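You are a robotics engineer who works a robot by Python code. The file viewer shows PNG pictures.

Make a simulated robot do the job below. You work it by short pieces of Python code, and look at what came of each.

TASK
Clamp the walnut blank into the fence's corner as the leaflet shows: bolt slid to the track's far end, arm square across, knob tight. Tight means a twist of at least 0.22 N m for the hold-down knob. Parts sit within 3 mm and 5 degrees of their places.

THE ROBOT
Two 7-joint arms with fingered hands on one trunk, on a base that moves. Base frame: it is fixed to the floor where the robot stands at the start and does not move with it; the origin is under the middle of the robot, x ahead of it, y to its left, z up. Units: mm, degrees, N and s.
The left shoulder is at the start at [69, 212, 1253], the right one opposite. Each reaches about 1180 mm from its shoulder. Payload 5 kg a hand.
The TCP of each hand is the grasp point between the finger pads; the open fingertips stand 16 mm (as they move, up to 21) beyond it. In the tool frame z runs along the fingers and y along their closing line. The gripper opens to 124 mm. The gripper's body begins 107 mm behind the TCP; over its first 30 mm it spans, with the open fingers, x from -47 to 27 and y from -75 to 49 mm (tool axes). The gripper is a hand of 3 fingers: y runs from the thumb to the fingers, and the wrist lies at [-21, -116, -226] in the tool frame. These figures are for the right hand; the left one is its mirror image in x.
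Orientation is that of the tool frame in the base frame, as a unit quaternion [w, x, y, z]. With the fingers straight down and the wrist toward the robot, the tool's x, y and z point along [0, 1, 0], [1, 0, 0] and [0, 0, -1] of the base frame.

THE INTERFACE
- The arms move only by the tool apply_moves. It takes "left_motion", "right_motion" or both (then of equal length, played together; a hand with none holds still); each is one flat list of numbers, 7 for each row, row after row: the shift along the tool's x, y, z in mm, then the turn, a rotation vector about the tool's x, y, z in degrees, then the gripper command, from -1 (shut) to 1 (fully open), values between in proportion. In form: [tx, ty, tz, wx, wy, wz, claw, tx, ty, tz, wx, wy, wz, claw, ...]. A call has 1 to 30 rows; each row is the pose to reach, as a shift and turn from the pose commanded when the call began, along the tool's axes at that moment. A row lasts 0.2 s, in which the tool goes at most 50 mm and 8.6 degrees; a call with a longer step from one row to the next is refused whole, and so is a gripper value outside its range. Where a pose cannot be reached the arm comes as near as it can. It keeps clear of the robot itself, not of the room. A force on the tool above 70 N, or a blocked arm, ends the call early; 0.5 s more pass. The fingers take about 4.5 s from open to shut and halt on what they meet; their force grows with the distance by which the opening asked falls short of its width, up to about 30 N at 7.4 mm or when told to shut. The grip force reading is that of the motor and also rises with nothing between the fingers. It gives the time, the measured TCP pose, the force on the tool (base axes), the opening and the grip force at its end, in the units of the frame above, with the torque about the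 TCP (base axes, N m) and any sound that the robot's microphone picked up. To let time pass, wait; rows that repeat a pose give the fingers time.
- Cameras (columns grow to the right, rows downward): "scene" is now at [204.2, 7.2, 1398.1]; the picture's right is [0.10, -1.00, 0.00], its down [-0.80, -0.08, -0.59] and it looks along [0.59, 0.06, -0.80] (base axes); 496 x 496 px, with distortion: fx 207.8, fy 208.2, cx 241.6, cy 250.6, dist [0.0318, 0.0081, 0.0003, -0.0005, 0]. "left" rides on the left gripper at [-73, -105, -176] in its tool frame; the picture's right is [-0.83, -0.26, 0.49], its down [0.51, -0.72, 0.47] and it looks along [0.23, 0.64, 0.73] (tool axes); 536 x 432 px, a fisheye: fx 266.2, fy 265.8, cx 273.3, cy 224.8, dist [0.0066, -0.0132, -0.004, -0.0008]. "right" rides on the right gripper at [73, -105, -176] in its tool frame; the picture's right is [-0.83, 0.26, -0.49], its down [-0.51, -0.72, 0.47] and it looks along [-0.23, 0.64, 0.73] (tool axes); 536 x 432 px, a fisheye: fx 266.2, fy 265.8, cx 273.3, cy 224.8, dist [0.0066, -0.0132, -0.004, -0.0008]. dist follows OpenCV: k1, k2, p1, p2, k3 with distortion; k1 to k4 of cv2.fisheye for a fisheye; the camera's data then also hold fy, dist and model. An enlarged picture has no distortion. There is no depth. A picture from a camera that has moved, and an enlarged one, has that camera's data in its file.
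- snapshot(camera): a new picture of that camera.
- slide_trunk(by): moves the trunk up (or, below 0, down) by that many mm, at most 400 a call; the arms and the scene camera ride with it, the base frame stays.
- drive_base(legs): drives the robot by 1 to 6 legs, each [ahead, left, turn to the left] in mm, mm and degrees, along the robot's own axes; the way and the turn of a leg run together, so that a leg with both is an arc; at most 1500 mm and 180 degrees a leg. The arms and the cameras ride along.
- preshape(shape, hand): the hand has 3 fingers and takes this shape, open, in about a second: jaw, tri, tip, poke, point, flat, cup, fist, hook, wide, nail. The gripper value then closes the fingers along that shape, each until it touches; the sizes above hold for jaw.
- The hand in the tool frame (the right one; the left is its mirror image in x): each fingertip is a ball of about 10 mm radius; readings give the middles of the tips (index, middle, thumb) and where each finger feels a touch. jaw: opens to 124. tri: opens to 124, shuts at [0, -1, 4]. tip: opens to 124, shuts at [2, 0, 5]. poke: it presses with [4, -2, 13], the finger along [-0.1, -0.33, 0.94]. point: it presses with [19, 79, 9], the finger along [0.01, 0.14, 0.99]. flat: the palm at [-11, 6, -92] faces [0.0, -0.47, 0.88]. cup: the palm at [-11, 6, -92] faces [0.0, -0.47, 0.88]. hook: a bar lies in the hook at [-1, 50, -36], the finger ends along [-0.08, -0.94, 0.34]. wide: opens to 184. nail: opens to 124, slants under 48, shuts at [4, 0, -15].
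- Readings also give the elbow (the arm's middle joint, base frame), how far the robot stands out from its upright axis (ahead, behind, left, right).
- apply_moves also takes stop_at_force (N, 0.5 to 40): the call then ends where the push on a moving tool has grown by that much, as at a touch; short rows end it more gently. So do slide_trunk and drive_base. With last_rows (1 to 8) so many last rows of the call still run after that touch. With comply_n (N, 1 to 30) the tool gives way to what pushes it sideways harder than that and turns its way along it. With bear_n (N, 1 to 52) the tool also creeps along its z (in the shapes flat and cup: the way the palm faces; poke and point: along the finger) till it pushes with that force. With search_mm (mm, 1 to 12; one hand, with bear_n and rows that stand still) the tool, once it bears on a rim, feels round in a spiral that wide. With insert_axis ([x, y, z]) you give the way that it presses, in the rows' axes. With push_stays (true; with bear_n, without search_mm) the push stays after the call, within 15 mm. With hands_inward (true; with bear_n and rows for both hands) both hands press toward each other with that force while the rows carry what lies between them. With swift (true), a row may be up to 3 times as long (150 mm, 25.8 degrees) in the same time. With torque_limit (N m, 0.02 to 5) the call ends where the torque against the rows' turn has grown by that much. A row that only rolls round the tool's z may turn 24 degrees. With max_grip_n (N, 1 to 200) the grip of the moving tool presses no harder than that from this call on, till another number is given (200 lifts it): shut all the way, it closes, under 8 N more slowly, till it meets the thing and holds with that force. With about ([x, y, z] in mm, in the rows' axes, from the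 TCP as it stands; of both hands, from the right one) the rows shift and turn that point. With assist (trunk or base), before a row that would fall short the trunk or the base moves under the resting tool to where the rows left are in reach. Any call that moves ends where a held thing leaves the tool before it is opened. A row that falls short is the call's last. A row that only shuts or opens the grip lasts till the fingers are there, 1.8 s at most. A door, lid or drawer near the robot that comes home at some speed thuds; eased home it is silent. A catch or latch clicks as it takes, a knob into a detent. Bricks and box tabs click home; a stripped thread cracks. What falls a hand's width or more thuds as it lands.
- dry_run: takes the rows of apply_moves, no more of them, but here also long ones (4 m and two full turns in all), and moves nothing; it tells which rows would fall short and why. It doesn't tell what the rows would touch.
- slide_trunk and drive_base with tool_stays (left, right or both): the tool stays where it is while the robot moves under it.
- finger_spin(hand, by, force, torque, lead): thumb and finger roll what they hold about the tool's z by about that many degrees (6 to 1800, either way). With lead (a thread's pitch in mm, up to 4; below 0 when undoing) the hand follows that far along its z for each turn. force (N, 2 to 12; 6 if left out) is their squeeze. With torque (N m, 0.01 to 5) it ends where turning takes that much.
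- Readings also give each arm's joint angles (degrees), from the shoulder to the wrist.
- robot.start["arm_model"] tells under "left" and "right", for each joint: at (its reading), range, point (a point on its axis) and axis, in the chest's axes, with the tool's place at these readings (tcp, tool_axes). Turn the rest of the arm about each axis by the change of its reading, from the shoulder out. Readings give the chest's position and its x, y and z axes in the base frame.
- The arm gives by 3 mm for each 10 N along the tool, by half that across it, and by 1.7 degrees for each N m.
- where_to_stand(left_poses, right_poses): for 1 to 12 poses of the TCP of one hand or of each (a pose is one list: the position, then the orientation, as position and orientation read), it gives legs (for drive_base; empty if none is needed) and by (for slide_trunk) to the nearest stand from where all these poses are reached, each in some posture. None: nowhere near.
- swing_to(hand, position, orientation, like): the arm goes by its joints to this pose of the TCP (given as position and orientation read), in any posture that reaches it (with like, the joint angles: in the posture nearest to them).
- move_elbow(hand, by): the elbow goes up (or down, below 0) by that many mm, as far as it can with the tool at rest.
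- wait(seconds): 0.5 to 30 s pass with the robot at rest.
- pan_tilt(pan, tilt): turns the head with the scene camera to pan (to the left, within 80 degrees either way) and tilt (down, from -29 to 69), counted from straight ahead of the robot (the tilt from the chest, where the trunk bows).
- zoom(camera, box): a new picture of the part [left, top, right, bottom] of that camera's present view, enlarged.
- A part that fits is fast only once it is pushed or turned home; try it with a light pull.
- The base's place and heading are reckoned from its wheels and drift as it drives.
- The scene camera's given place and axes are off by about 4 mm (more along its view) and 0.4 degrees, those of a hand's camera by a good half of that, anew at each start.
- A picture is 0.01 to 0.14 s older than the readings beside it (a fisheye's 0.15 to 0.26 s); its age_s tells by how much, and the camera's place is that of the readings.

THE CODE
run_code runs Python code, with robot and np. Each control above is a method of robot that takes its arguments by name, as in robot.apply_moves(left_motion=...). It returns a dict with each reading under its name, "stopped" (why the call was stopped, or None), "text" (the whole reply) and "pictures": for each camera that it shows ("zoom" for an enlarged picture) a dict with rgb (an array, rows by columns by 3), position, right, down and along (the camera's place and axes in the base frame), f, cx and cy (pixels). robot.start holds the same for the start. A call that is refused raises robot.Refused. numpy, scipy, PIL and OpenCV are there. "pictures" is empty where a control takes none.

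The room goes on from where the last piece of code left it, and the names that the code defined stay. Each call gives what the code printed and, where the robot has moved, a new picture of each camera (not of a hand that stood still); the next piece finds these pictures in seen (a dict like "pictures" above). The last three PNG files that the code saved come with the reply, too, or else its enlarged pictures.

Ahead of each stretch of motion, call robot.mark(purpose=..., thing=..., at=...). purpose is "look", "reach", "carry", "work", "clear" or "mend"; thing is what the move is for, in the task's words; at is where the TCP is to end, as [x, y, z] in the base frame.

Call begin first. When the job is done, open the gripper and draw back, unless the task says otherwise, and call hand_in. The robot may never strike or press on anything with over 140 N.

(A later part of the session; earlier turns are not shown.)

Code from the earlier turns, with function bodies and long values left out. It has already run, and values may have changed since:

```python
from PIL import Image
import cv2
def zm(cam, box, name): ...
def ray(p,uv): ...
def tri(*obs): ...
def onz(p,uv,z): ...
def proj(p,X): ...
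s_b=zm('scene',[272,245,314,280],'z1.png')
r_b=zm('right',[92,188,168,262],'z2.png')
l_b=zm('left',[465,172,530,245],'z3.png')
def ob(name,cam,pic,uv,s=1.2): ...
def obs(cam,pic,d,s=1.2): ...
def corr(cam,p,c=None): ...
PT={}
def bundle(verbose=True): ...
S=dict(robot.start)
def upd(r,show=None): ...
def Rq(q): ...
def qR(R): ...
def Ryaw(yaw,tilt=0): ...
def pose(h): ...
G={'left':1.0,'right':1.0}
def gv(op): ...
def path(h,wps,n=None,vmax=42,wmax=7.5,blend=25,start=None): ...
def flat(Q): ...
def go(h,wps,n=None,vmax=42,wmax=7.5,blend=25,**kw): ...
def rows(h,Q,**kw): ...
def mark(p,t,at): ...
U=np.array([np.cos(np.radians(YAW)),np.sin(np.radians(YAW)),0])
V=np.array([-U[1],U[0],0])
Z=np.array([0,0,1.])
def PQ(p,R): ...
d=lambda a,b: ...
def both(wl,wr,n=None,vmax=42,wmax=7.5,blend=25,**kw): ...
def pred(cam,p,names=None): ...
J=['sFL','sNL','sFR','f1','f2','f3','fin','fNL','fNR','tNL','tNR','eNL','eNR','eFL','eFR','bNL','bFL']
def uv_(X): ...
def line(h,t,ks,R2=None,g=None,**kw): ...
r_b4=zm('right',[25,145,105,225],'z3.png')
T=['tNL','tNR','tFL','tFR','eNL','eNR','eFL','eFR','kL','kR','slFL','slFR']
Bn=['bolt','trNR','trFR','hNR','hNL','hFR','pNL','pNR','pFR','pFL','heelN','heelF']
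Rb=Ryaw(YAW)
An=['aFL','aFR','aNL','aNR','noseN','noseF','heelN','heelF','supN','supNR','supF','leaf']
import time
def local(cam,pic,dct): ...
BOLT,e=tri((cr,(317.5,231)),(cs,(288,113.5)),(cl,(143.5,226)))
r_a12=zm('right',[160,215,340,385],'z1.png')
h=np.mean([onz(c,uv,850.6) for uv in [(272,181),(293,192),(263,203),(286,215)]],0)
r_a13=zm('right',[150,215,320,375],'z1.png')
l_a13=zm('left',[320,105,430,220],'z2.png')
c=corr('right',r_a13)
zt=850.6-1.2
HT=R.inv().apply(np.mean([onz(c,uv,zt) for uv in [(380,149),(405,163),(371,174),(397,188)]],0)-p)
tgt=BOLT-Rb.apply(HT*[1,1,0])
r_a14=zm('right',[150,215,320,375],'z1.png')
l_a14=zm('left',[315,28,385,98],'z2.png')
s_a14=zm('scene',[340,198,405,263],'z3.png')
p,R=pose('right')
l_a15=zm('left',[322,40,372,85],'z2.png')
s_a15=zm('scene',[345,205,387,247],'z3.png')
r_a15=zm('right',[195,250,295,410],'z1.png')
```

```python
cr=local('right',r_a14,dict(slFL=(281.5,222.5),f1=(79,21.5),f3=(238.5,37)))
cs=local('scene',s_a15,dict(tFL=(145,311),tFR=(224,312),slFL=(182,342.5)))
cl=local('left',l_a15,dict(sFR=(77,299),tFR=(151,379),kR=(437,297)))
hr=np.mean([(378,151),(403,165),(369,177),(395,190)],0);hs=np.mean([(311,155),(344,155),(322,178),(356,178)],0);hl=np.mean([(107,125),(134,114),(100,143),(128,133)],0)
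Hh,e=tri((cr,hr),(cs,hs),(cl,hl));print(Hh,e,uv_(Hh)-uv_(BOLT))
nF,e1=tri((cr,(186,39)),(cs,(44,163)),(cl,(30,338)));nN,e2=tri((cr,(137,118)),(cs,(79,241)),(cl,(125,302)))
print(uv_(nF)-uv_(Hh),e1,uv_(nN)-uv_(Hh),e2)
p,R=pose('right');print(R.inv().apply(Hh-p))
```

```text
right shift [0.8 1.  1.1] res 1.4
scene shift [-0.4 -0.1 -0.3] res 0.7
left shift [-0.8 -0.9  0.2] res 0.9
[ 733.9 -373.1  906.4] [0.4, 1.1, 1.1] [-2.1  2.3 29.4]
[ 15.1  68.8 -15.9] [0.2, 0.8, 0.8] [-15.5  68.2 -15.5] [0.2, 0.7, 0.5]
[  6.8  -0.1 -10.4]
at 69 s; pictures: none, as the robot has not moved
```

```python
def blob(pic,uv,rad,frac=0.55):
    im=pic['rgb'][:,:,0].astype(float); u,v=int(uv[0]),int(uv[1])
    sub=cv2.GaussianBlur(im,(0,0),0.7)[v-rad:v+rad+1,u-rad:u+rad+1]
    lo=np.median(sub[rad-3:rad+4,rad-3:rad+4]); hi=np.percentile(sub,70)
    n,lab=cv2.connectedComponents((sub<lo+frac*(hi-lo)).astype(np.uint8))
    ys,xs=np.nonzero(lab==lab[rad,rad]); return np.array([xs.mean()+u-rad,ys.mean()+v-rad]),len(xs)
r_a16=zm('right',[222,240,302,320],'z1.png')
l_a16=zm('left',[322,40,372,85],'z2.png')
s_a16=zm('scene',[345,205,387,247],'z3.png')
print(blob(r_a14,hr,24),hr,blob(s_a15,hs,28),hs,blob(l_a15,hl,19),hl)
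print(blob(s_a16,hs,28),blob(l_a16,hl,19))
for z in (903,904,905,906,907): print(z,[uv_(onz(c,uv,z))[:2]-uv_(BOLT)[:2] for c,uv in ((cr,hr),(cs,hs),(cl,hl))])
pred('right',r_a16,T+J)
```

```text
(array([385.3, 169.6]), 783) [386.2 170.8] (array([333.4, 166.6]), 810) [333.2 166.5] (array([117. , 128.7]), 407) [117.2 128.8]
(array([333.4, 166.5]), 810) (array([116.9, 128.7]), 406)
903 [array([-0.2,  0.6]), array([-0.1,  0.6]), array([ 2.9, -8.1])]
904 [array([-0.8,  1. ]), array([-1.1,  1.5]), array([ 1.9, -5.7])]
905 [array([-1.4,  1.4]), array([-2.1,  2.3]), array([ 0.9, -3.2])]
906 [array([-2. ,  1.8]), array([-3.1,  3.2]), array([-0.1, -0.8])]
907 [array([-2.6,  2.2]), array([-4.1,  4. ]), array([-1.1,  1.6])]
{'tFL': (56.3, 246.7), 'tFR': (179.5, 311.4), 'slFL': (64.3, 335.9), 'slFR': (115.9, 360.4)}
at 69 s; pictures: z1.png, z2.png, z3.png
```

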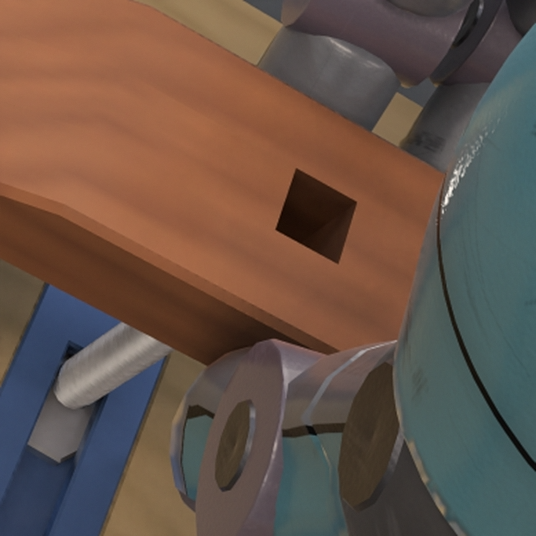

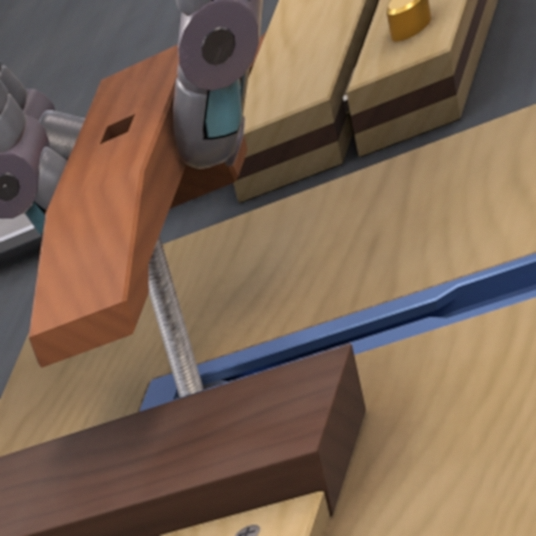

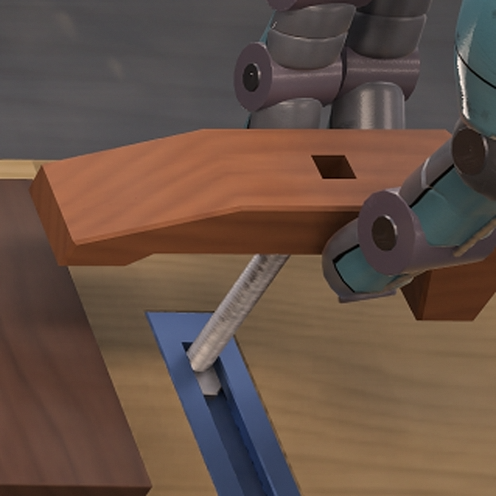

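```python
r=rows('right',[[0,0,z,0,0,0,G['right']] for z in (1.5,3,3)])
time.sleep(0.5)
r_a17=zm('right',[150,215,320,375],'z1.png')
l_a17=zm('left',[322,40,372,85],'z2.png')
s_a17=zm('scene',[345,205,387,247],'z3.png')
pred('right',r_a17,T+J);pred('left',l_a17,T+J);pred('scene',s_a17,T+J)
print(blob(r_a17,hr,24),blob(s_a17,hs+[-5,7],28),blob(l_a17,hl+[3,10],19))
for z in (0,26,29): print(z,[proj(c,BOLT+z*Z) for c in (cr,cs,cl)])
```

```text
right t 69.5 pos [ 736.  -379.   894.8] ypr [ 4.3  0.3 -0.1] F [ 0.   0.2 -1.1] T [0.02, -0.04, -0.02] open 26.9 grip 22.4 tips [[9.2, 21.9, 5.3], [-15.9, 22.8, 3.9], [0.3, -24.3, 3.3]] stopped None
    right_touch [[9.8, 16.3, 4.7], [-15.4, 15.9, 4.0], [0.6, -15.5, 3.0]]
    right joints allow a turn about the tool's z of [70.0, -200.0]
{'tFL': (281.5, 185.0), 'tFR': (333.2, 212.1), 'eFL': (165.6, 481.6), 'eFR': (214.1, 498.8), 'kL': (185.6, 463.2), 'kR': (211.0, 475.7), 'slFL': (285.0, 222.6), 'slFR': (306.7, 232.9), 'sFR': (492.4, 190.3), 'f1': (82.9, 18.0), 'f3': (243.7, 34.3)}
{'tFL': (136.8, 419.0), 'tFR': (153.4, 374.7), 'eFL': (450.5, 312.3), 'eFR': (458.6, 280.8), 'kL': (432.1, 311.9), 'kR': (439.3, 293.5), 'slFL': (178.0, 393.8), 'slFR': (183.7, 376.2), 'sFR': (79.5, 296.3), 'f2': (247.3, 533.2), 'fNR': (323.4, 488.0)}
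{'tFL': (145.6, 312.2), 'tFR': (223.8, 313.1), 'slFL': (182.3, 344.8), 'slFR': (213.6, 344.4), 'sFR': (396.3, 204.4)}
(array([385.3, 169.7]), 781) (array([326. , 170.5]), 811) (array([118.4, 142.5]), 414)
0 [array([350., 197.]), array([289.6, 231.3]), array([143.9, 226. ])]
26 [array([388.2, 171.1]), array([335.6, 166.6]), array([119.3, 140.8])]
29 [array([393.1, 167.8]), array([341.1, 158.8]), array([116.4, 130.6])]
at 70 s; pictures: scene, z1.png, z2.png, z3.png
```

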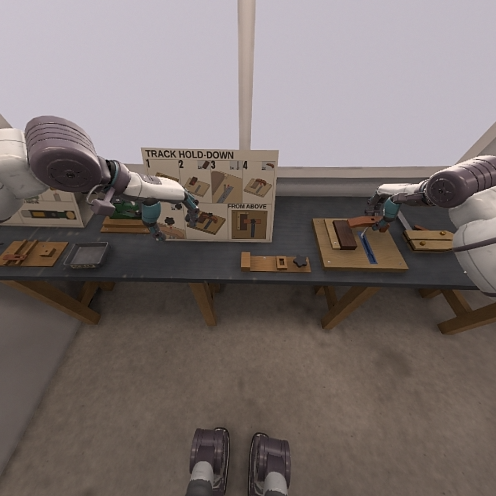

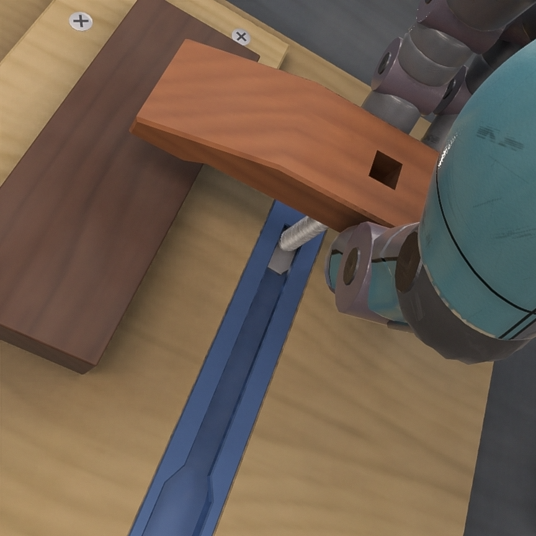

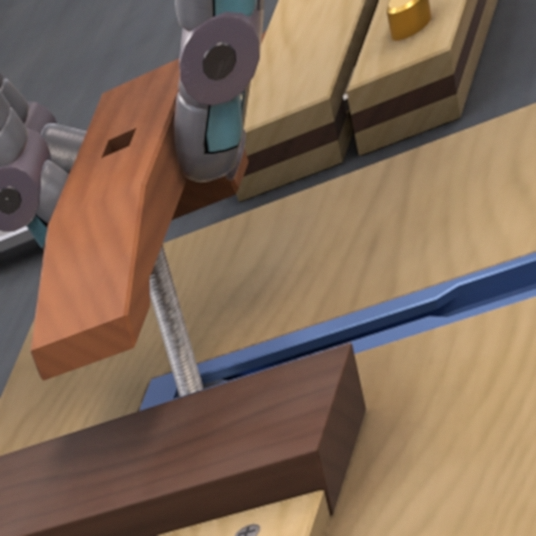

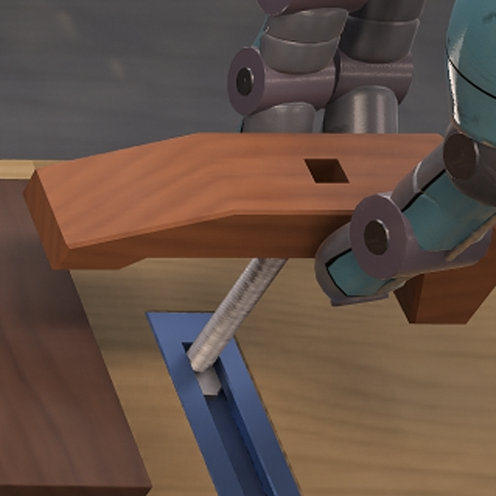

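```python
cr=local('right',r_a17,dict(slFL=(284.5,223.5),f1=(81,20.5),f3=(241,36.5)))
cs=local('scene',s_a17,dict(tFL=(145,311),tFR=(224,312),slFL=(182,342.5)))
cl=local('left',l_a17,dict(sFR=(77,299),tFR=(151,379),kR=(437,297)))
hs=(326,170.5);hl=(118.4,142.5)
Hh,e=tri((cr,hr),(cs,hs),(cl,hl));print(Hh,e,uv_(Hh)-uv_(BOLT))
p,R=pose('right');print(R.inv().apply(Hh-p))
for z in (900,901,902,903,904): print(z,[uv_(onz(c,uv,z))[:2]-uv_(BOLT)[:2] for c,uv in ((cr,hr),(cs,hs),(cl,hl))])
# thickness of the arm at the hole, from its near face
o,dd=ray(cs,(280,257)); t=((Hh-15.3*U-o)@U)/(dd@U); print('underside',(o+t*dd)[2])
```

```text
right shift [ 0.6 -0.1  0.8] res 1.2
scene shift [-0.4 -0.1 -0.3] res 0.7
left shift [-0.7 -0.9  0.4] res 0.9
[ 735.  -372.8  903.1] [0.4, 0.7, 0.7] [-1.   2.5 26.2]
[ 6.2 -0.6 -8.3]
900 [array([0.7, 1. ]), array([1.4, 0.7]), array([ 3. , -6.3])]
901 [array([0.1, 1.4]), array([0.4, 1.5]), array([ 2. , -3.9])]
902 [array([-0.5,  1.8]), array([-0.6,  2.4]), array([ 1.1, -1.5])]
903 [array([-1.1,  2.2]), array([-1.6,  3.2]), array([0.1, 0.9])]
904 [array([-1.7,  2.5]), array([-2.6,  4.1]), array([-0.9,  3.3])]
underside 883.538510701229
at 70 s; pictures: none, as the robot has not moved
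```

```python
p,R=pose('right')
mark('carry','arm',p+0.8*U-2.2*V-32*Z)
Q=[[-1.6,0.6,1,0,0,0,G['right']]]+[[-2.2,0.8,z,0,0,0,G['right']] for z in (2.5,4,5.5,7,8.5,10,12.5,16,20,24,27,29.5,31,32.5,34,35.5)]
r=rows('right',Q,stop_at_force=3)
print(pose('right')[0]-p)
time.sleep(0.5)
r_a18=zm('right',[150,215,320,375],'z1.png')
l_a18=zm('left',[322,40,372,85],'z2.png')
s_a18=zm('scene',[340,205,395,255],'z3.png')
```

```text
right t 73.2 pos [ 737.  -380.1  861.6] ypr [ 4.3  0.3 -0.2] F [0.  0.7 1.1] T [0.0, -0.01, 0.01] open 27.3 grip 22.3 tips [[8.0, 21.6, 4.5], [-15.9, 22.8, 3.9], [-0.7, -24.1, 3.1]] stopped None
    right_touch [[8.8, 14.0, 5.4], [-16.2, 15.5, 4.6], [0.4, -17.4, 3.1]]
    right joints allow a turn about the tool's z of [70.0, -190.0]
[  1.   -1.1 -33.2]
at 73 s; pictures: scene, right, z1.png, z2.png, z3.png
```

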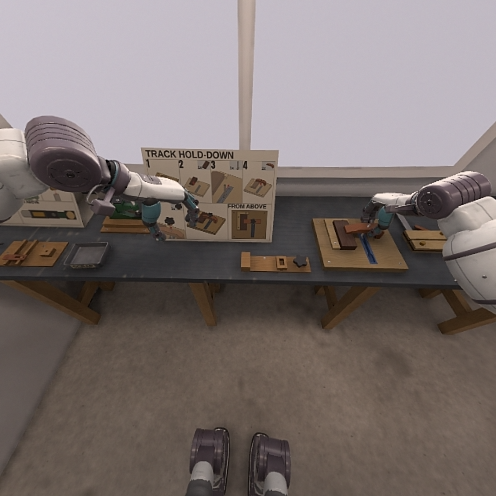

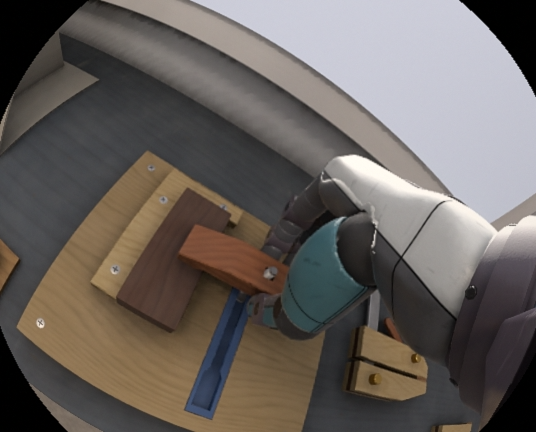

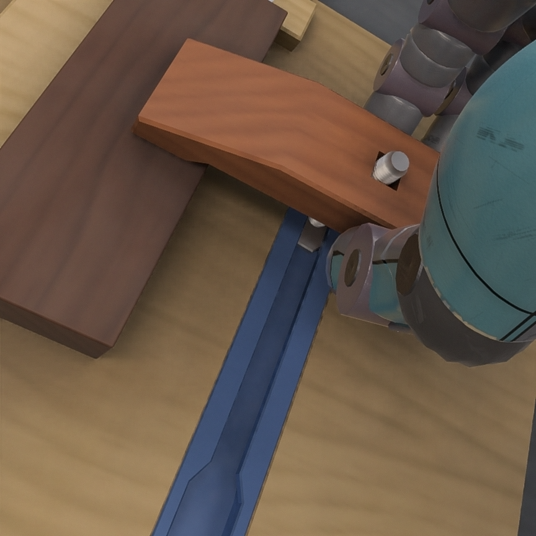

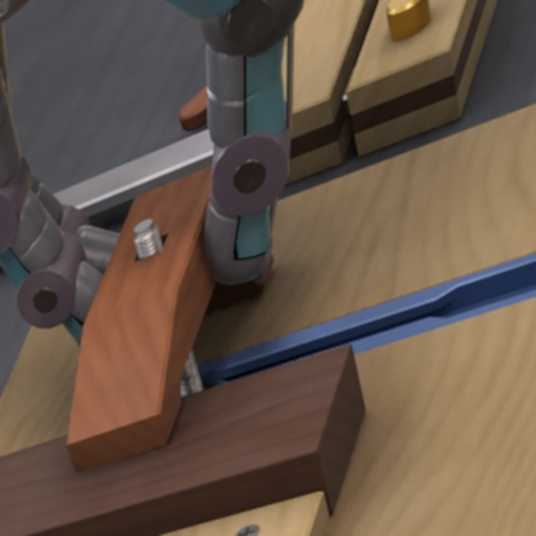

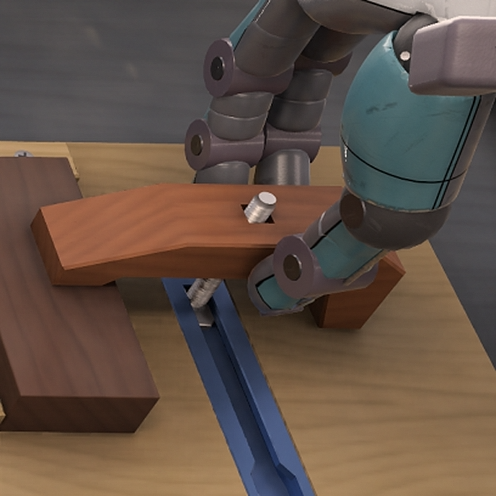

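```python
pred('scene',s_a18,T+J);pred('right',r_a18,T+J)
cs=local('scene',s_a18,dict(slFL=(184,285),eFL=(249,468),eFR=(294,469)))
cl=local('left',l_a18,dict(kR=(437,297),eFR=(457,284)))
for n,a,b in [('noseN',(66,269),(162,417)),('noseF',(41,207),(66,444)),('noseNb',(53,286),(170,443)),('bolt',(268,198),(144,226)),('blankNR',(159,398),(351,346))]:
    X,e=tri((cs,a),(cl,b));print(n,uv_(X),e)
print('heel foot',uv_(onz(cs,(322,328),824)),uv_(onz(cs,(360,328),824)))
print('blank foot',uv_(onz(cs,(135,432),824)))
r_w=zm('right',[80,150,260,345],'z1.png');pred('right',r_w,J+['fE','fEb','fNRb'])
r_w2=zm('right',[85,255,185,340],'z2.png');pred('right',r_w2,J+['fE','fEb','fNRb'])
l_w=zm('left',[308,62,368,105],'z3.png')
```

```text
{'tFL': (154.6, 261.5), 'tFR': (215.7, 262.2), 'eFL': (250.7, 474.9), 'eFR': (295.2, 474.6), 'kL': (254.9, 461.2), 'kR': (280.4, 462.8), 'slFL': (183.3, 287.0), 'slFR': (207.8, 286.7), 'sFR': (350.7, 177.3), 'f3': (24.8, 157.5), 'fNR': (5.3, 414.2)}
{'tFL': (309.4, 158.5), 'tFR': (365.3, 189.0), 'eFL': (187.1, 484.7), 'eFR': (241.4, 504.1), 'kL': (209.3, 463.9), 'kR': (237.6, 478.1), 'slFL': (313.9, 199.2), 'slFR': (337.5, 210.7), 'sFR': (532.4, 169.5)}
scene shift [-1.9 -0.1 -0.5] res 2.5
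left shift [-0.5 -0.5  0.5] res 0.4
noseN [-69.  -28.1 853.1] [0.2, 0.2]
noseF [-37.9 -26.6 854.4] [0.9, 0.9]
noseNb [-70.  -26.3 845.2] [0.6, 0.6]
bolt [-52.1 -97.1 875.9] [0.7, 0.7]
blankNR [-120.5  -51.4  843.2] [0.7, 0.7]
heel foot [ -70.9 -136.4  824. ] [ -70.6 -150.9  824. ]
blank foot [-122.4  -50.5  824. ]
{'sFL': (277.4, 68.5), 'f1': (312.7, 143.4), 'f2': (178.2, 304.6), 'f3': (450.7, 162.2), 'fin': (361.8, 130.0), 'fNL': (88.7, 343.1), 'fNR': (172.0, 378.6), 'bFL': (262.6, 26.2), 'fE': (477.8, 198.9), 'fEb': (470.7, 207.6), 'fNRb': (173.5, 385.0)}
{'f2': (233.0, 129.9), 'fNL': (86.0, 193.0), 'fNR': (222.9, 251.5), 'fNRb': (225.3, 262.0)}
at 73 s; pictures: z1.png, z2.png, z3.png
```

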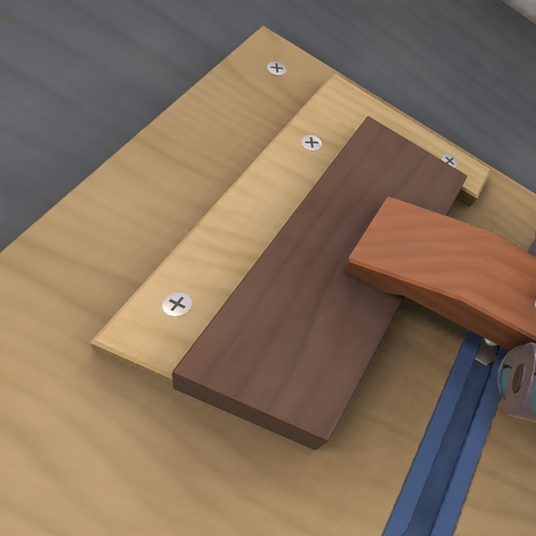

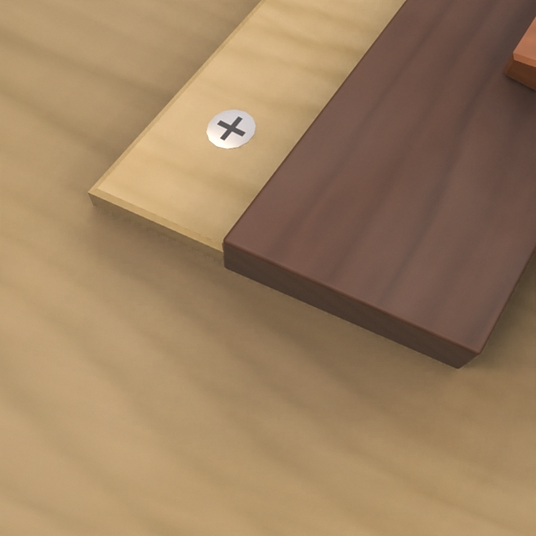

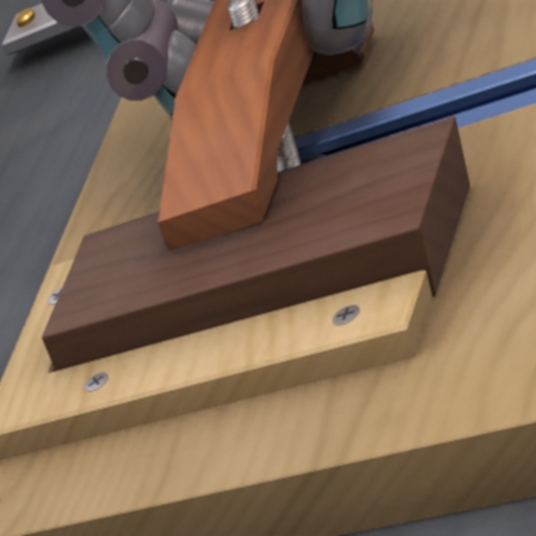

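```python
K=[]
for a,b,c_,d_ in zip([(304,154),(399,180),(413,257),(325,284),(256,213)],[(380,221),(455,283),(410,353),(304,337),(288,254)],[(287,172),(369,211),(323,268),(204,257),(190,203)],[(409,278),(453,317),(414,356),(334,341),(332,290)]):
    X,e=tri((corr('scene',s_b),a),(corr('right',r_b),b),(corr('left',l_b),c_),(corr('right',r_b4),d_));print(X,e)
    X,e=tri((corr('scene',s_b),a),(corr('right',r_b),b),(corr('right',r_b4),d_));print('  ',X,e);K.append(X)
K=np.array(K);KC=K.mean(0);print(KC,np.linalg.norm((K-KC)[:,:2],axis=1),np.degrees(np.arctan2((K-KC)[:,1],(K-KC)[:,0])))
l_k=zm('left',[355,105,400,148],'z1.png')
q=zm('scene',[150,200,188,240],'z2.png')
r_k=zm('scene',[280,242,322,280],'z3.png')
```

```text
[ 611.7 -146.1  847.1] [9.4, 1.5, 7.4, 5.4]
   [ 622.5 -140.8  829.7] [0.3, 0.8, 0.5]
[ 605.4 -167.9  837.5] [5.9, 5.7, 16.1, 7.0]
   [ 615.7 -167.   830.2] [0.4, 0.7, 0.3]
[ 594.1 -165.1  815.5] [8.6, 3.2, 12.2, 3.3]
   [ 591.  -169.1  828.6] [0.6, 0.7, 0.1]
[ 593.1 -139.8  812.8] [8.9, 5.7, 14.9, 7.8]
   [ 580.6 -144.6  828.5] [0.2, 0.6, 0.4]
[ 603.9 -128.6  833.8] [5.1, 6.1, 15.9, 5.1]
   [ 600.3 -127.   829.4] [1.1, 1.2, 0.2]
[ 602.  -149.7  829.3] [22.3 22.1 22.3 22.1 22.8] [  23.4  -51.7 -119.6  166.5   94.2]
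at 73 s; pictures: z1.png, z2.png, z3.png
```

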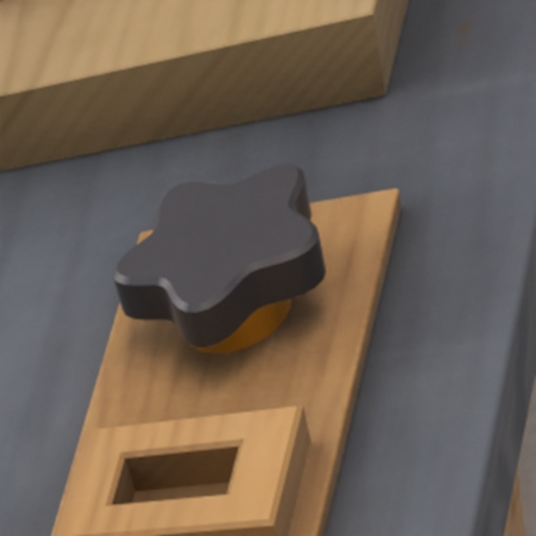

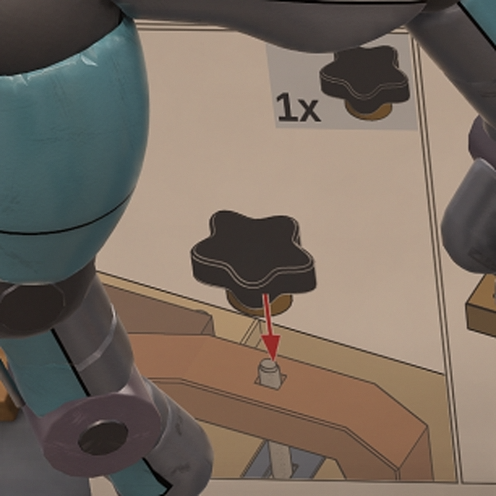

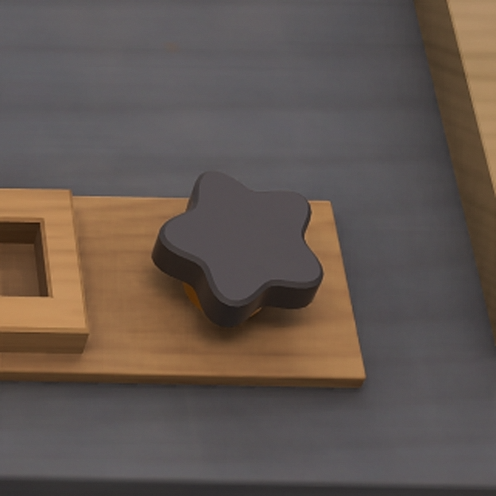

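```python
p,R=pose('right')
mark('clear','arm',p+50*Z)
r=rows('right',[[0,0,0,0,0,0,gv(52)],[0,0,-3,0,0,0,gv(54)],[0,0,-12,0,0,0,gv(56)]])
Rk=Ryaw(27)
KT=np.array([-1.85,-0.4,0])
tgt=KC-Rk.apply(KT); tgt[2]=856
mark('reach','knob',[tgt[0],tgt[1],828.5])
r=go('right',[(p+50*Z,None,None),([tgt[0]+12,tgt[1]-20,905],Rk,None),(tgt,None,None)],vmax=36,blend=14)
time.sleep(0.6)
r_k2=zm('right',[195,225,315,355],'z1.png')
l_k2=zm('left',[340,90,415,165],'z2.png')
r_j5=zm('right',[300,250,450,420],'z3.png')
for i in range(5): PT['k%d'%i]=K[i]
Kn=['k%d'%i for i in range(5)]
pred('right',r_k2,Kn+Bn[1:-2]);pred('left',l_k2,Kn+Bn[1:-2])
```

```text
right t 75.3 pos [ 736.1 -381.7  872.6] ypr [ 4.3  0.3 -0.3] F [ 0.  -0.8 -0.2] T [0.02, -0.02, -0.01] open 55.2 grip 0.0 tips [[8.0, 36.4, 4.9], [-16.0, 37.2, 5.5], [0.5, -39.1, 3.1]] stopped None
    right joints allow a turn about the tool's z of [70.0, -190.0]
right t 78.1 pos [ 602.9 -149.5  856. ] ypr [27.1  0.   0.3] F [-0.4  0.4 -0.5] T [0.01, -0.03, 0.0] open 55.3 grip 0.0 tips [[8.0, 36.4, 4.9], [-16.0, 37.2, 5.5], [0.5, -39.1, 3.1]] stopped None
    right joints allow a turn about the tool's z of [60.0, -220.0]
{'k0': (313.5, 171.6), 'k1': (362.3, 269.7), 'k2': (299.9, 342.4), 'k3': (203.2, 284.3), 'k4': (219.1, 174.6), 'trNR': (254.8, 465.5), 'trFR': (389.3, 297.6), 'hNR': (73.2, 186.1), 'hFR': (207.9, 81.8), 'pNL': (42.7, 84.5), 'pNR': (82.8, 130.1), 'pFR': (158.1, 75.0), 'pFL': (119.2, 31.0)}
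{'k0': (144.5, 285.9), 'k1': (185.5, 226.7), 'k2': (261.9, 216.2), 'k3': (275.2, 266.7), 'k4': (198.4, 310.4), 'trNR': (333.0, 231.6), 'trFR': (160.0, 260.2), 'hNR': (267.6, 379.6), 'hNL': (247.7, 461.0), 'hFR': (122.2, 394.1), 'pNL': (217.9, 439.1), 'pNR': (226.8, 403.7), 'pFR': (146.3, 411.6), 'pFL': (136.9, 446.2)}
at 78 s; pictures: scene, right, z1.png, z2.png, z3.png
```

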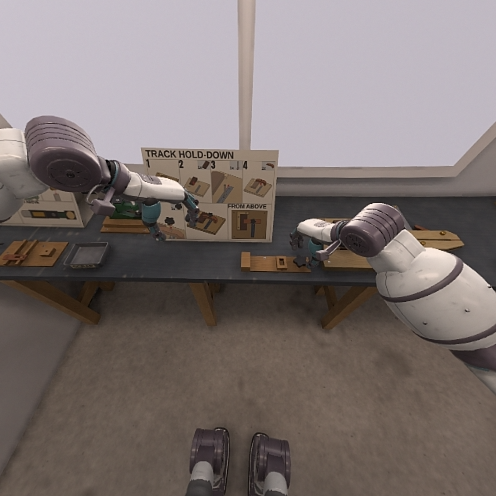

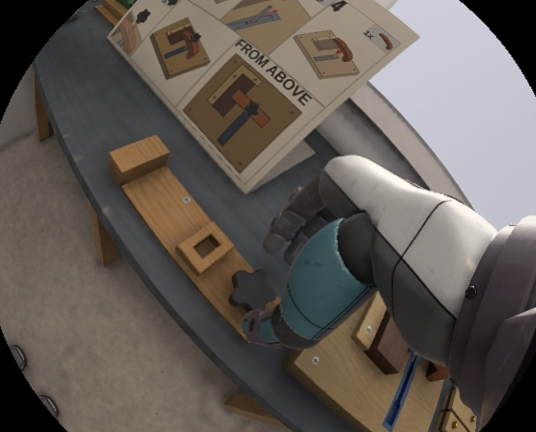

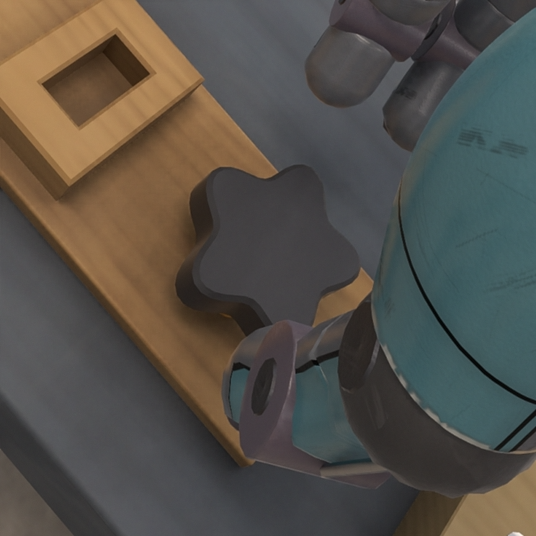

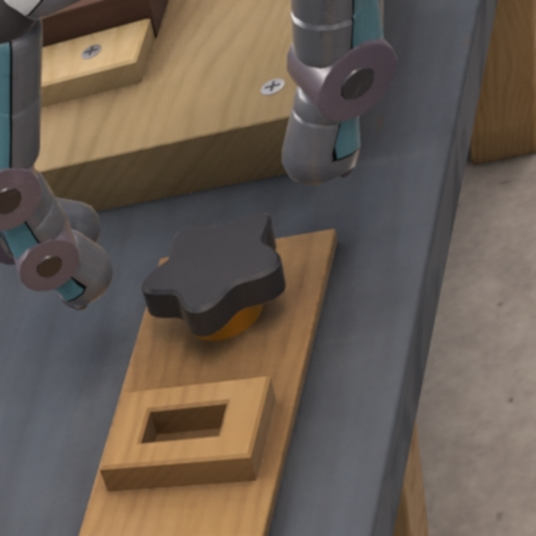

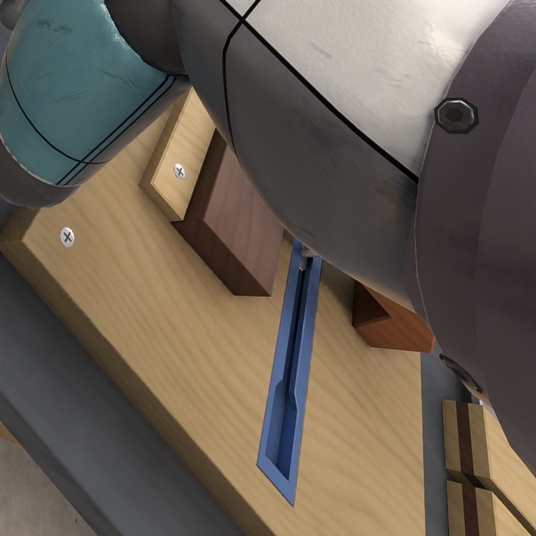

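```python
p,R=pose('right')
c=corr('right',r_k2)
kp=np.array([onz(c,uv,829.5) for uv in [(310,168),(358,268),(199,282),(216,170)]])
def starfit(pts,ks):
    # centre, radius and phase of a 5-lobed star from lobe tips with indices ks (clockwise)
    z=pts[:,0]+1j*pts[:,1]; A=np.c_[np.ones(len(z)),np.exp(-1j*np.radians(72)*np.array(ks))]
    x=np.linalg.lstsq(A,z,rcond=None)[0]
    return np.array([x[0].real,x[0].imag,pts[:,2].mean()]),round(abs(x[1]),1),round(float(np.degrees(np.angle(x[1]))),1),np.abs(A@x-z).round(1)
kc=starfit(kp,[0,1,3,4]);print(kc,R.inv().apply(kc[0]-p))
tgt=kc[0]-Rk.apply(KT); tgt[2]=828.5
r=go('right',[(tgt,Rk,gv(50))],vmax=14,max_grip_n=18)
r=rows('right',[[0,0,0,0,0,0,gv(12)]]*3)
time.sleep(0.8)
r_k3=zm('right',[205,225,315,345],'z1.png')
l_k3=zm('left',[340,90,415,165],'z2.png')
s_k3=zm('scene',[275,235,325,282],'z3.png')
pred('right',r_k3,Kn+Bn[1:-2]);pred('left',l_k3,Kn+Bn[1:-2])
```

```text
(array([ 601.5, -148.5,  829.5]), np.float64(22.6), 21.9, array([0.5, 0.5, 0.5, 0.5])) [ 1.4 -0.8 26.5]
right t 79.2 pos [ 601.5 -144.4  827.5] ypr [27.1  0.   0.3] F [-0.2 -0.3  0.5] T [-0.02, -0.01, 0.01] open 49.7 grip 0.0 tips [[8.3, 34.6, 5.7], [-16.4, 35.0, 3.3], [-0.5, -35.6, 3.0]] stopped None
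    right joints allow a turn about the tool's z of [60.0, -220.0]
right t 81.1 pos [ 601.2 -144.8  827.8] ypr [27.1  0.   0.3] F [-1.  -0.4  0. ] T [-0.03, 0.06, 0.01] open 27.7 grip 15.6 tips [[9.6, 21.6, 5.3], [-15.6, 23.0, 4.4], [-0.4, -26.1, 3.0]] stopped None
    right_mean force [-0.64, -0.16, 0.19]
    right_touch [[5.5, 16.3, 4.9], [-10.1, 17.4, 4.0], [-1.9, -18.1, 3.3]]
    right joints allow a turn about the tool's z of [60.0, -220.0]
{'k0': (369.7, 156.1), 'k1': (431.0, 272.7), 'k2': (362.1, 358.6), 'k3': (246.9, 287.9), 'k4': (260.9, 157.8), 'trNR': (305.5, 507.5), 'trFR': (453.0, 309.1), 'hNR': (86.7, 171.1), 'hFR': (239.4, 51.3), 'pNL': (47.8, 50.3), 'pNR': (96.2, 105.0), 'pFR': (181.7, 42.0)}
{'k0': (144.1, 285.8), 'k1': (185.0, 226.6), 'k2': (261.5, 216.1), 'k3': (274.8, 266.6), 'k4': (198.0, 310.2), 'trNR': (332.6, 231.5), 'trFR': (159.6, 260.1), 'hNR': (267.2, 379.5), 'hNL': (247.3, 460.9), 'hFR': (121.8, 393.9), 'pNL': (217.5, 439.0), 'pNR': (226.4, 403.6), 'pFR': (145.9, 411.5), 'pFL': (136.5, 446.1)}
at 81 s; pictures: scene, right, z1.png, z2.png, z3.png
```

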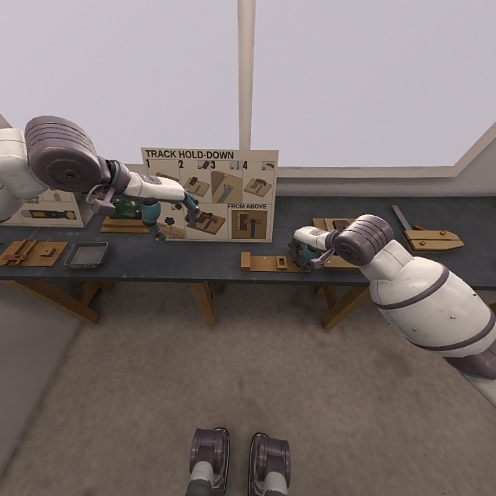

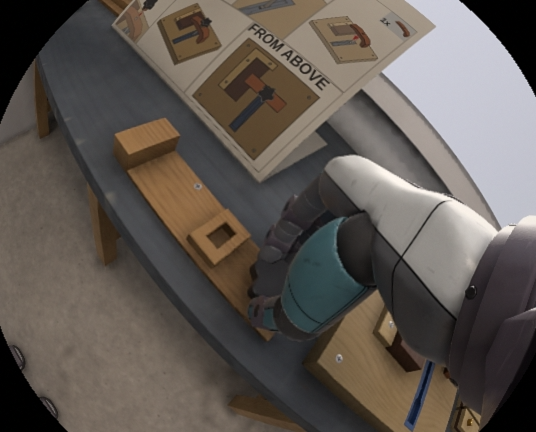

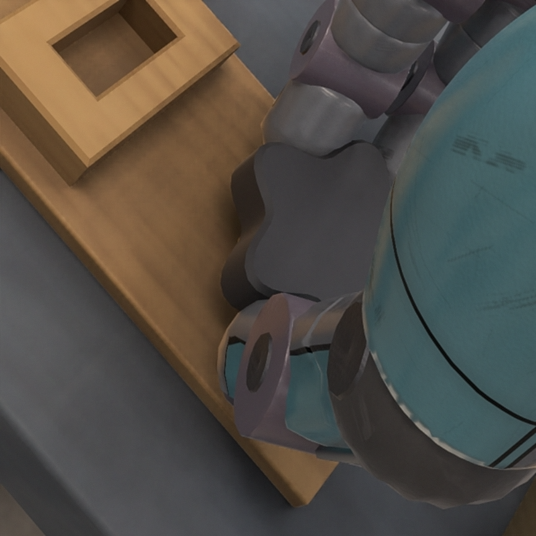

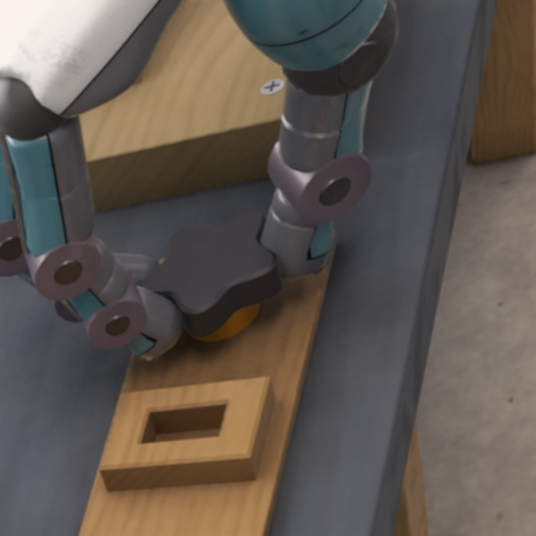

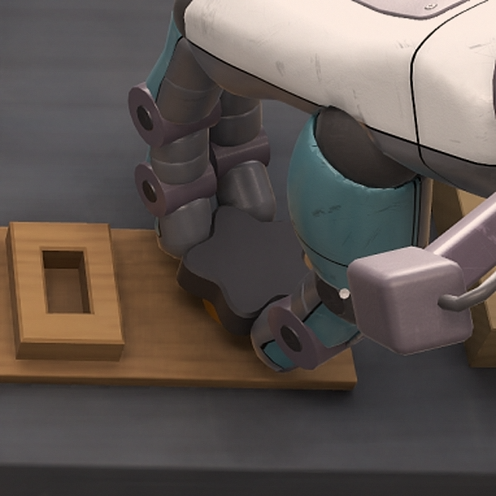

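```python
p,R=pose('right')
r_k3=zm('right',[205,225,315,345],'z1.png')
c=corr('right',r_k3)
for z in (829,830,831):
    kp=np.array([onz(c,uv,z) for uv in [(368,144),(251,278),(262,148)]]); kc=starfit(kp,[0,3,4]);print(kc,R.inv().apply(kc[0]-p))
for y0 in (175,156):
    tgt=BOLT.copy();tgt[2]=907
    Q=path('right',[(p+60*Z,None,None),([680,-280,925],Ryaw(100),None),(tgt+15*Z,Ryaw(y0),None),(tgt,None,None)],n=18)
    ex=[np.r_[Q[-1,:3],np.degrees((R.inv()*Ryaw(y)).as_rotvec()),G['right']] for y in np.linspace(y0,y0-216,13)[1:]]
    print(y0,robot.dry_run(right_motion=flat(np.r_[Q,ex]))['text'])
    print(robot.where_to_stand(right_poses=[PQ(tgt,Ryaw(y0))])['text'])
l_j6=zm('left',[322,40,372,85],'z2.png')
```

```text
(array([ 604.4, -148. ,  829. ]), np.float64(22.5), 24.3, array([0.2, 0.2, 0.4])) [-4.3  1.4 -1.2]
(array([ 603.7, -147.9,  830. ]), np.float64(22.4), 24.3, array([0.2, 0.2, 0.4])) [-3.9  0.8 -2.2]
(array([ 603. , -147.8,  831. ]), np.float64(22.3), 24.3, array([0.2, 0.2, 0.4])) [-3.5  0.2 -3.2]
175 every row is in reach
right fingertips at the last pose, as now bent (base frame): [[756.0, -383.0, 905.0], [741.0, -402.0, 906.0], [714.0, -358.0, 906.0]]
legs: [[75.0, 0.0, 0.0]]
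by: 0.0
156 every row is in reach
right fingertips at the last pose, as now bent (base frame): [[753.0, -390.0, 905.0], [732.0, -403.0, 906.0], [721.0, -352.0, 906.0]]
legs: [[75.0, 0.0, 0.0]]
by: 0.0
at 81 s; pictures: scene, z1.png, z2.png
```

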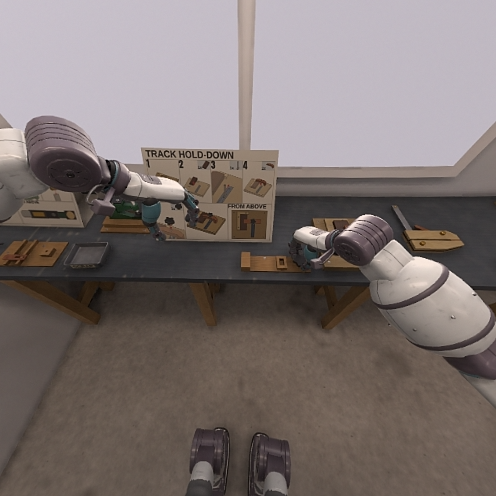

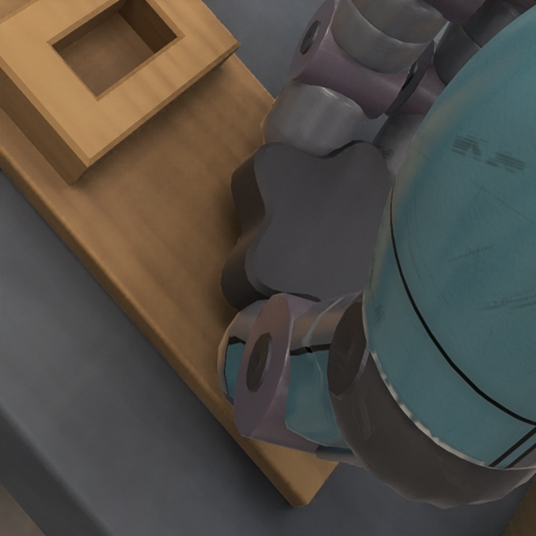

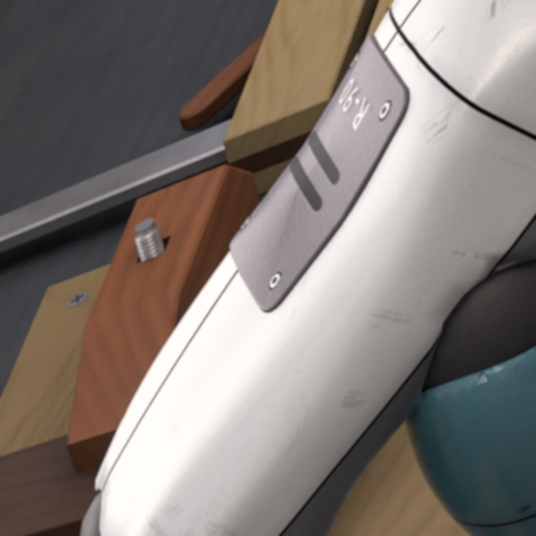

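```python
KT=np.array([-2.0,-1.0,0]); Y0=170
p,R=pose('right')
tgt=BOLT-Ryaw(Y0).apply(KT); tgt[2]=907
mark('carry','knob',tgt-8*Z)
Q=path('right',[(p+60*Z,None,None),([680,-280,925],Ryaw(100),None),(tgt+15*Z,Ryaw(Y0),None),(tgt,None,None)],vmax=32,blend=14)
r=rows('right',np.r_[Q,Q[-1:]])
print(S['right_joint angles'],S['right_elbow'],S['chest position'])
time.sleep(0.6)
r_k4=zm('right',[150,190,340,400],'z1.png')
l_k4=zm('left',[322,40,372,85],'z2.png')
s_k4=zm('scene',[345,205,387,247],'z3.png')
PT['B']=BOLT
pred('right',r_k4,T+J+['B']);pred('left',l_k4,T+J+['B']);pred('scene',s_k4,T+J+['B'])
p,R=pose('right')
for z in (-2.2,23.8): print([proj(corr(c,q),p+R.apply(KT+[0,0,z])) for c,q in (('right',r_k4),('left',l_k4),('scene',s_k4))])
```

```text
right t 86.4 pos [ 732.7 -377.3  911. ] ypr [169.5   0.2   0.5] F [-0.1  0.8 -1.2] T [-0.03, -0.01, 0.02] open 26.8 grip 17.9 tips [[7.8, 21.5, 5.1], [-16.3, 21.7, 3.6], [-0.4, -26.1, 3.0]] stopped None
    right_touch [[3.9, 16.0, 5.3], [-10.6, 17.4, 4.3], [-0.5, -17.7, 3.2]]
    right joints allow a turn about the tool's z of [300.0, -30.0]
[105.6, 43.7, -87.0, 67.0, 105.8, -113.9, -142.6] [432.2, -514.8, 1189.6] [50.4, 0.3, 1262.7]
{'tNL': (307.9, 66.3), 'tNR': (274.0, 54.6), 'tFL': (284.0, 288.9), 'tFR': (239.3, 281.8), 'eNL': (302.0, 72.9), 'eNR': (278.5, 65.1), 'eFL': (297.2, 113.2), 'eFR': (272.6, 106.5), 'kL': (290.8, 120.4), 'kR': (277.1, 115.6), 'slFL': (274.2, 260.4), 'slFR': (256.7, 257.9), 'sFL': (490.4, 417.7), 'sNL': (465.0, 125.0), 'sFR': (52.0, 379.2), 'f1': (447.6, 345.1), 'f2': (440.1, 204.2), 'f3': (361.4, 401.3), 'fin': (430.4, 383.6), 'fNL': (453.7, 178.6), 'fNR': (422.6, 170.1), 'bNL': (480.9, 110.4), 'bFL': (519.0, 456.2), 'B': (309.7, 223.5)}
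{'tFL': (136.6, 418.5), 'tFR': (153.2, 374.2), 'eFL': (450.4, 311.8), 'eFR': (458.4, 280.3), 'kL': (431.9, 311.4), 'kR': (439.1, 293.0), 'slFL': (177.9, 393.3), 'slFR': (183.6, 375.7), 'sFR': (79.3, 295.8), 'f2': (247.0, 532.7), 'fNR': (323.2, 487.5), 'B': (146.3, 221.6)}
{'tFL': (143.0, 314.0), 'tFR': (221.0, 314.9), 'slFL': (179.6, 346.5), 'slFR': (210.8, 346.1), 'sFR': (393.3, 206.4), 'B': (286.8, 235.0)}
[array([349.1, 193.3]), array([118.3,  97.9]), array([354.5, 149.6])]
[array([319.5, 212.1]), array([143.4, 185.5]), array([308.2, 215.5])]
at 86 s; pictures: scene, right, z1.png, z2.png, z3.png
```

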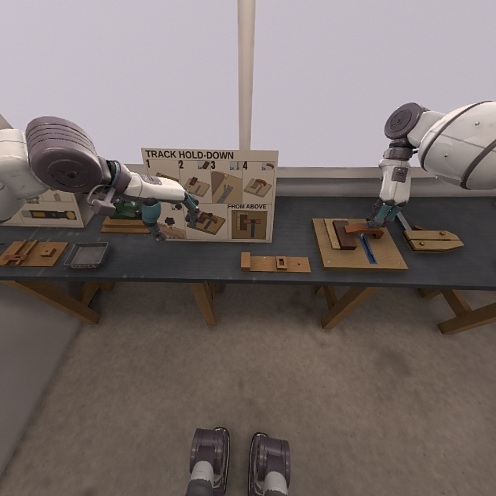

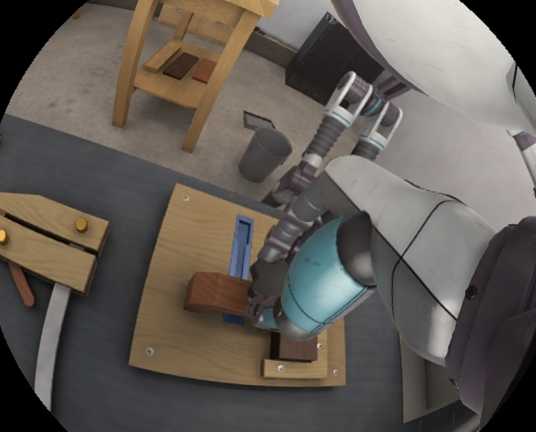

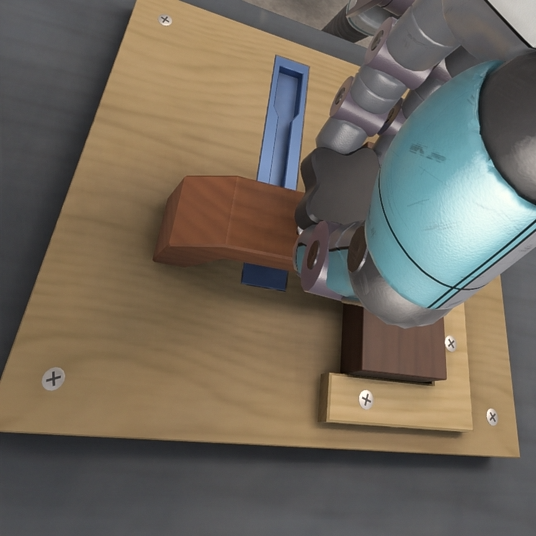

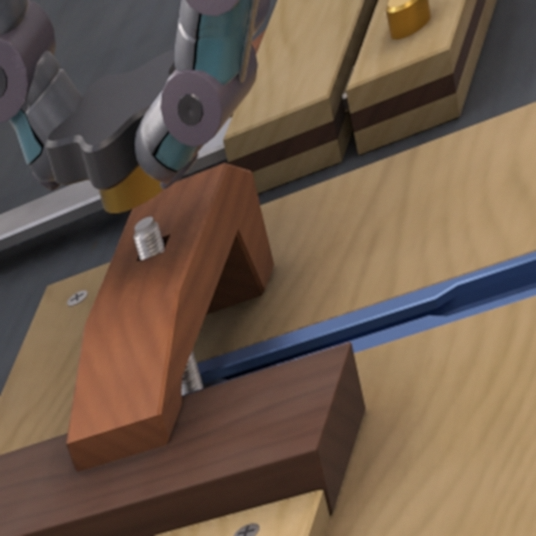

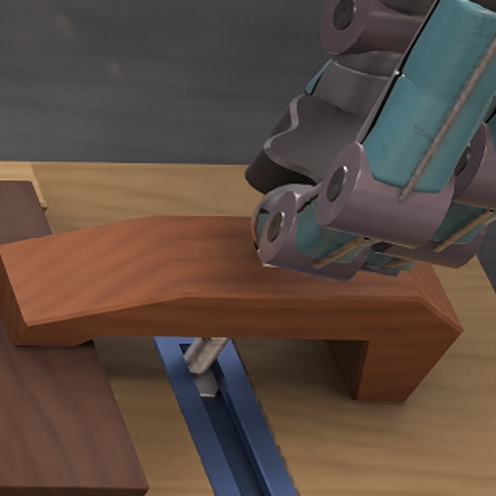

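```python
r_k5=zm('right',[205,225,315,345],'z1.png')
cr0=local('right',r_k4,dict(sFR=(53,379),f3=(366,399),f1=(451,343),tFL=(286,289),tFR=(241,283),tNL=(309,67),tNR=(276,55)))
cr=corr('right',r_k5);cr['position']=cr0['position']
cl=local('left',l_k4,dict(sFR=(77,298),tFR=(151,379),kR=(437,296),B=(144,225)) if 0 else dict(B=(144,225)))
cs=local('scene',s_k4,dict(slFL=(180,344)))
def star(c,ph,z,r0=19.3,a=3.3):
    th=np.radians(np.arange(0,360,3)); rr=r0+a*np.cos(5*(th-np.radians(ph)))
    return np.c_[c[0]+rr*np.cos(th),c[1]+rr*np.sin(th),np.full(len(th),z)]
def circ(c,z,rad): return star(c,0,z,rad,0)
def overlay(cam,curves,name,crop=None,k=2):
    im=cv2.resize(cam['rgb'],None,fx=k,fy=k,interpolation=cv2.INTER_CUBIC)
    im=np.ascontiguousarray(np.clip(255*(im/255.)**0.7,0,255).astype(np.uint8))
    for C in curves:
        for X in C:
            uv=(proj(cam,X)+.5)*k-.5; cv2.circle(im,(int(round(uv[0])),int(round(uv[1]))),1,(0,255,0),-1)
    if crop: im=im[crop[1]*k:crop[3]*k,crop[0]*k:crop[2]*k]
    Image.fromarray(im).save(name)
p,R=pose('right')
for z in (910,911,912,913,914):
    kp=np.array([onz(cr,uv,z) for uv in [(368,144),(251,278),(262,148)]]); kc=starfit(kp,[0,3,4])
    print(z,uv_(kc[0])-uv_(BOLT),kc[1:3],end=' | ')
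    ph=kc[2]
    for c,uvs in ((cl,[(92,152),(44,143)]),(cs,[(266,148),(300,95)])):
        X=np.mean([onz(c,uv,z)-22.4*np.array([np.cos(np.radians(ph-72*k)),np.sin(np.radians(ph-72*k)),0]) for k,uv in zip((1,2),uvs)],0)
        print(uv_(X)-uv_(BOLT),end=' ')
    print()
kc=p+R.apply(KT+[0,0,-2.2]);print(uv_(kc)-uv_(BOLT))
cur=[star(kc,167,kc[2]),circ(kc,kc[2]-26,12.5),circ(BOLT,877,3.2)]
overlay(cr,cur,'z1.png',(180,100,450,370));overlay(cl,cur,'z2.png',(20,50,240,270),3);overlay(cs,cur,'z3.png',(220,60,440,280),3)
```

```text
right shift [ 0.2 -0.8 -0.9] res 2.1
left shift [-0.7 -0.6  0.5] res 0.0
scene shift [-0.6  0.  -0.5] res 0.0
910 [-4.1  1.8 33. ] (np.float64(22.6), 166.7) | [ 2.1 -6.9 33. ] [ 0.1 -1.1 33. ] 
911 [-3.7  1.2 34. ] (np.float64(22.4), 166.7) | [ 1.1 -4.5 34. ] [-0.9 -0.3 34. ] 
912 [-3.2  0.7 35. ] (np.float64(22.3), 166.7) | [ 0. -2. 35.] [-2.   0.5 35. ] 
913 [-2.7  0.2 36. ] (np.float64(22.2), 166.7) | [-1.   0.4 36. ] [-3.   1.4 36. ] 
914 [-2.3 -0.4 37. ] (np.float64(22.1), 166.7) | [-2.   2.8 37. ] [-4.1  2.2 37. ] 
[-2.1 -0.1 36.2]
at 86 s; pictures: z1.png, z2.png, z3.png
```

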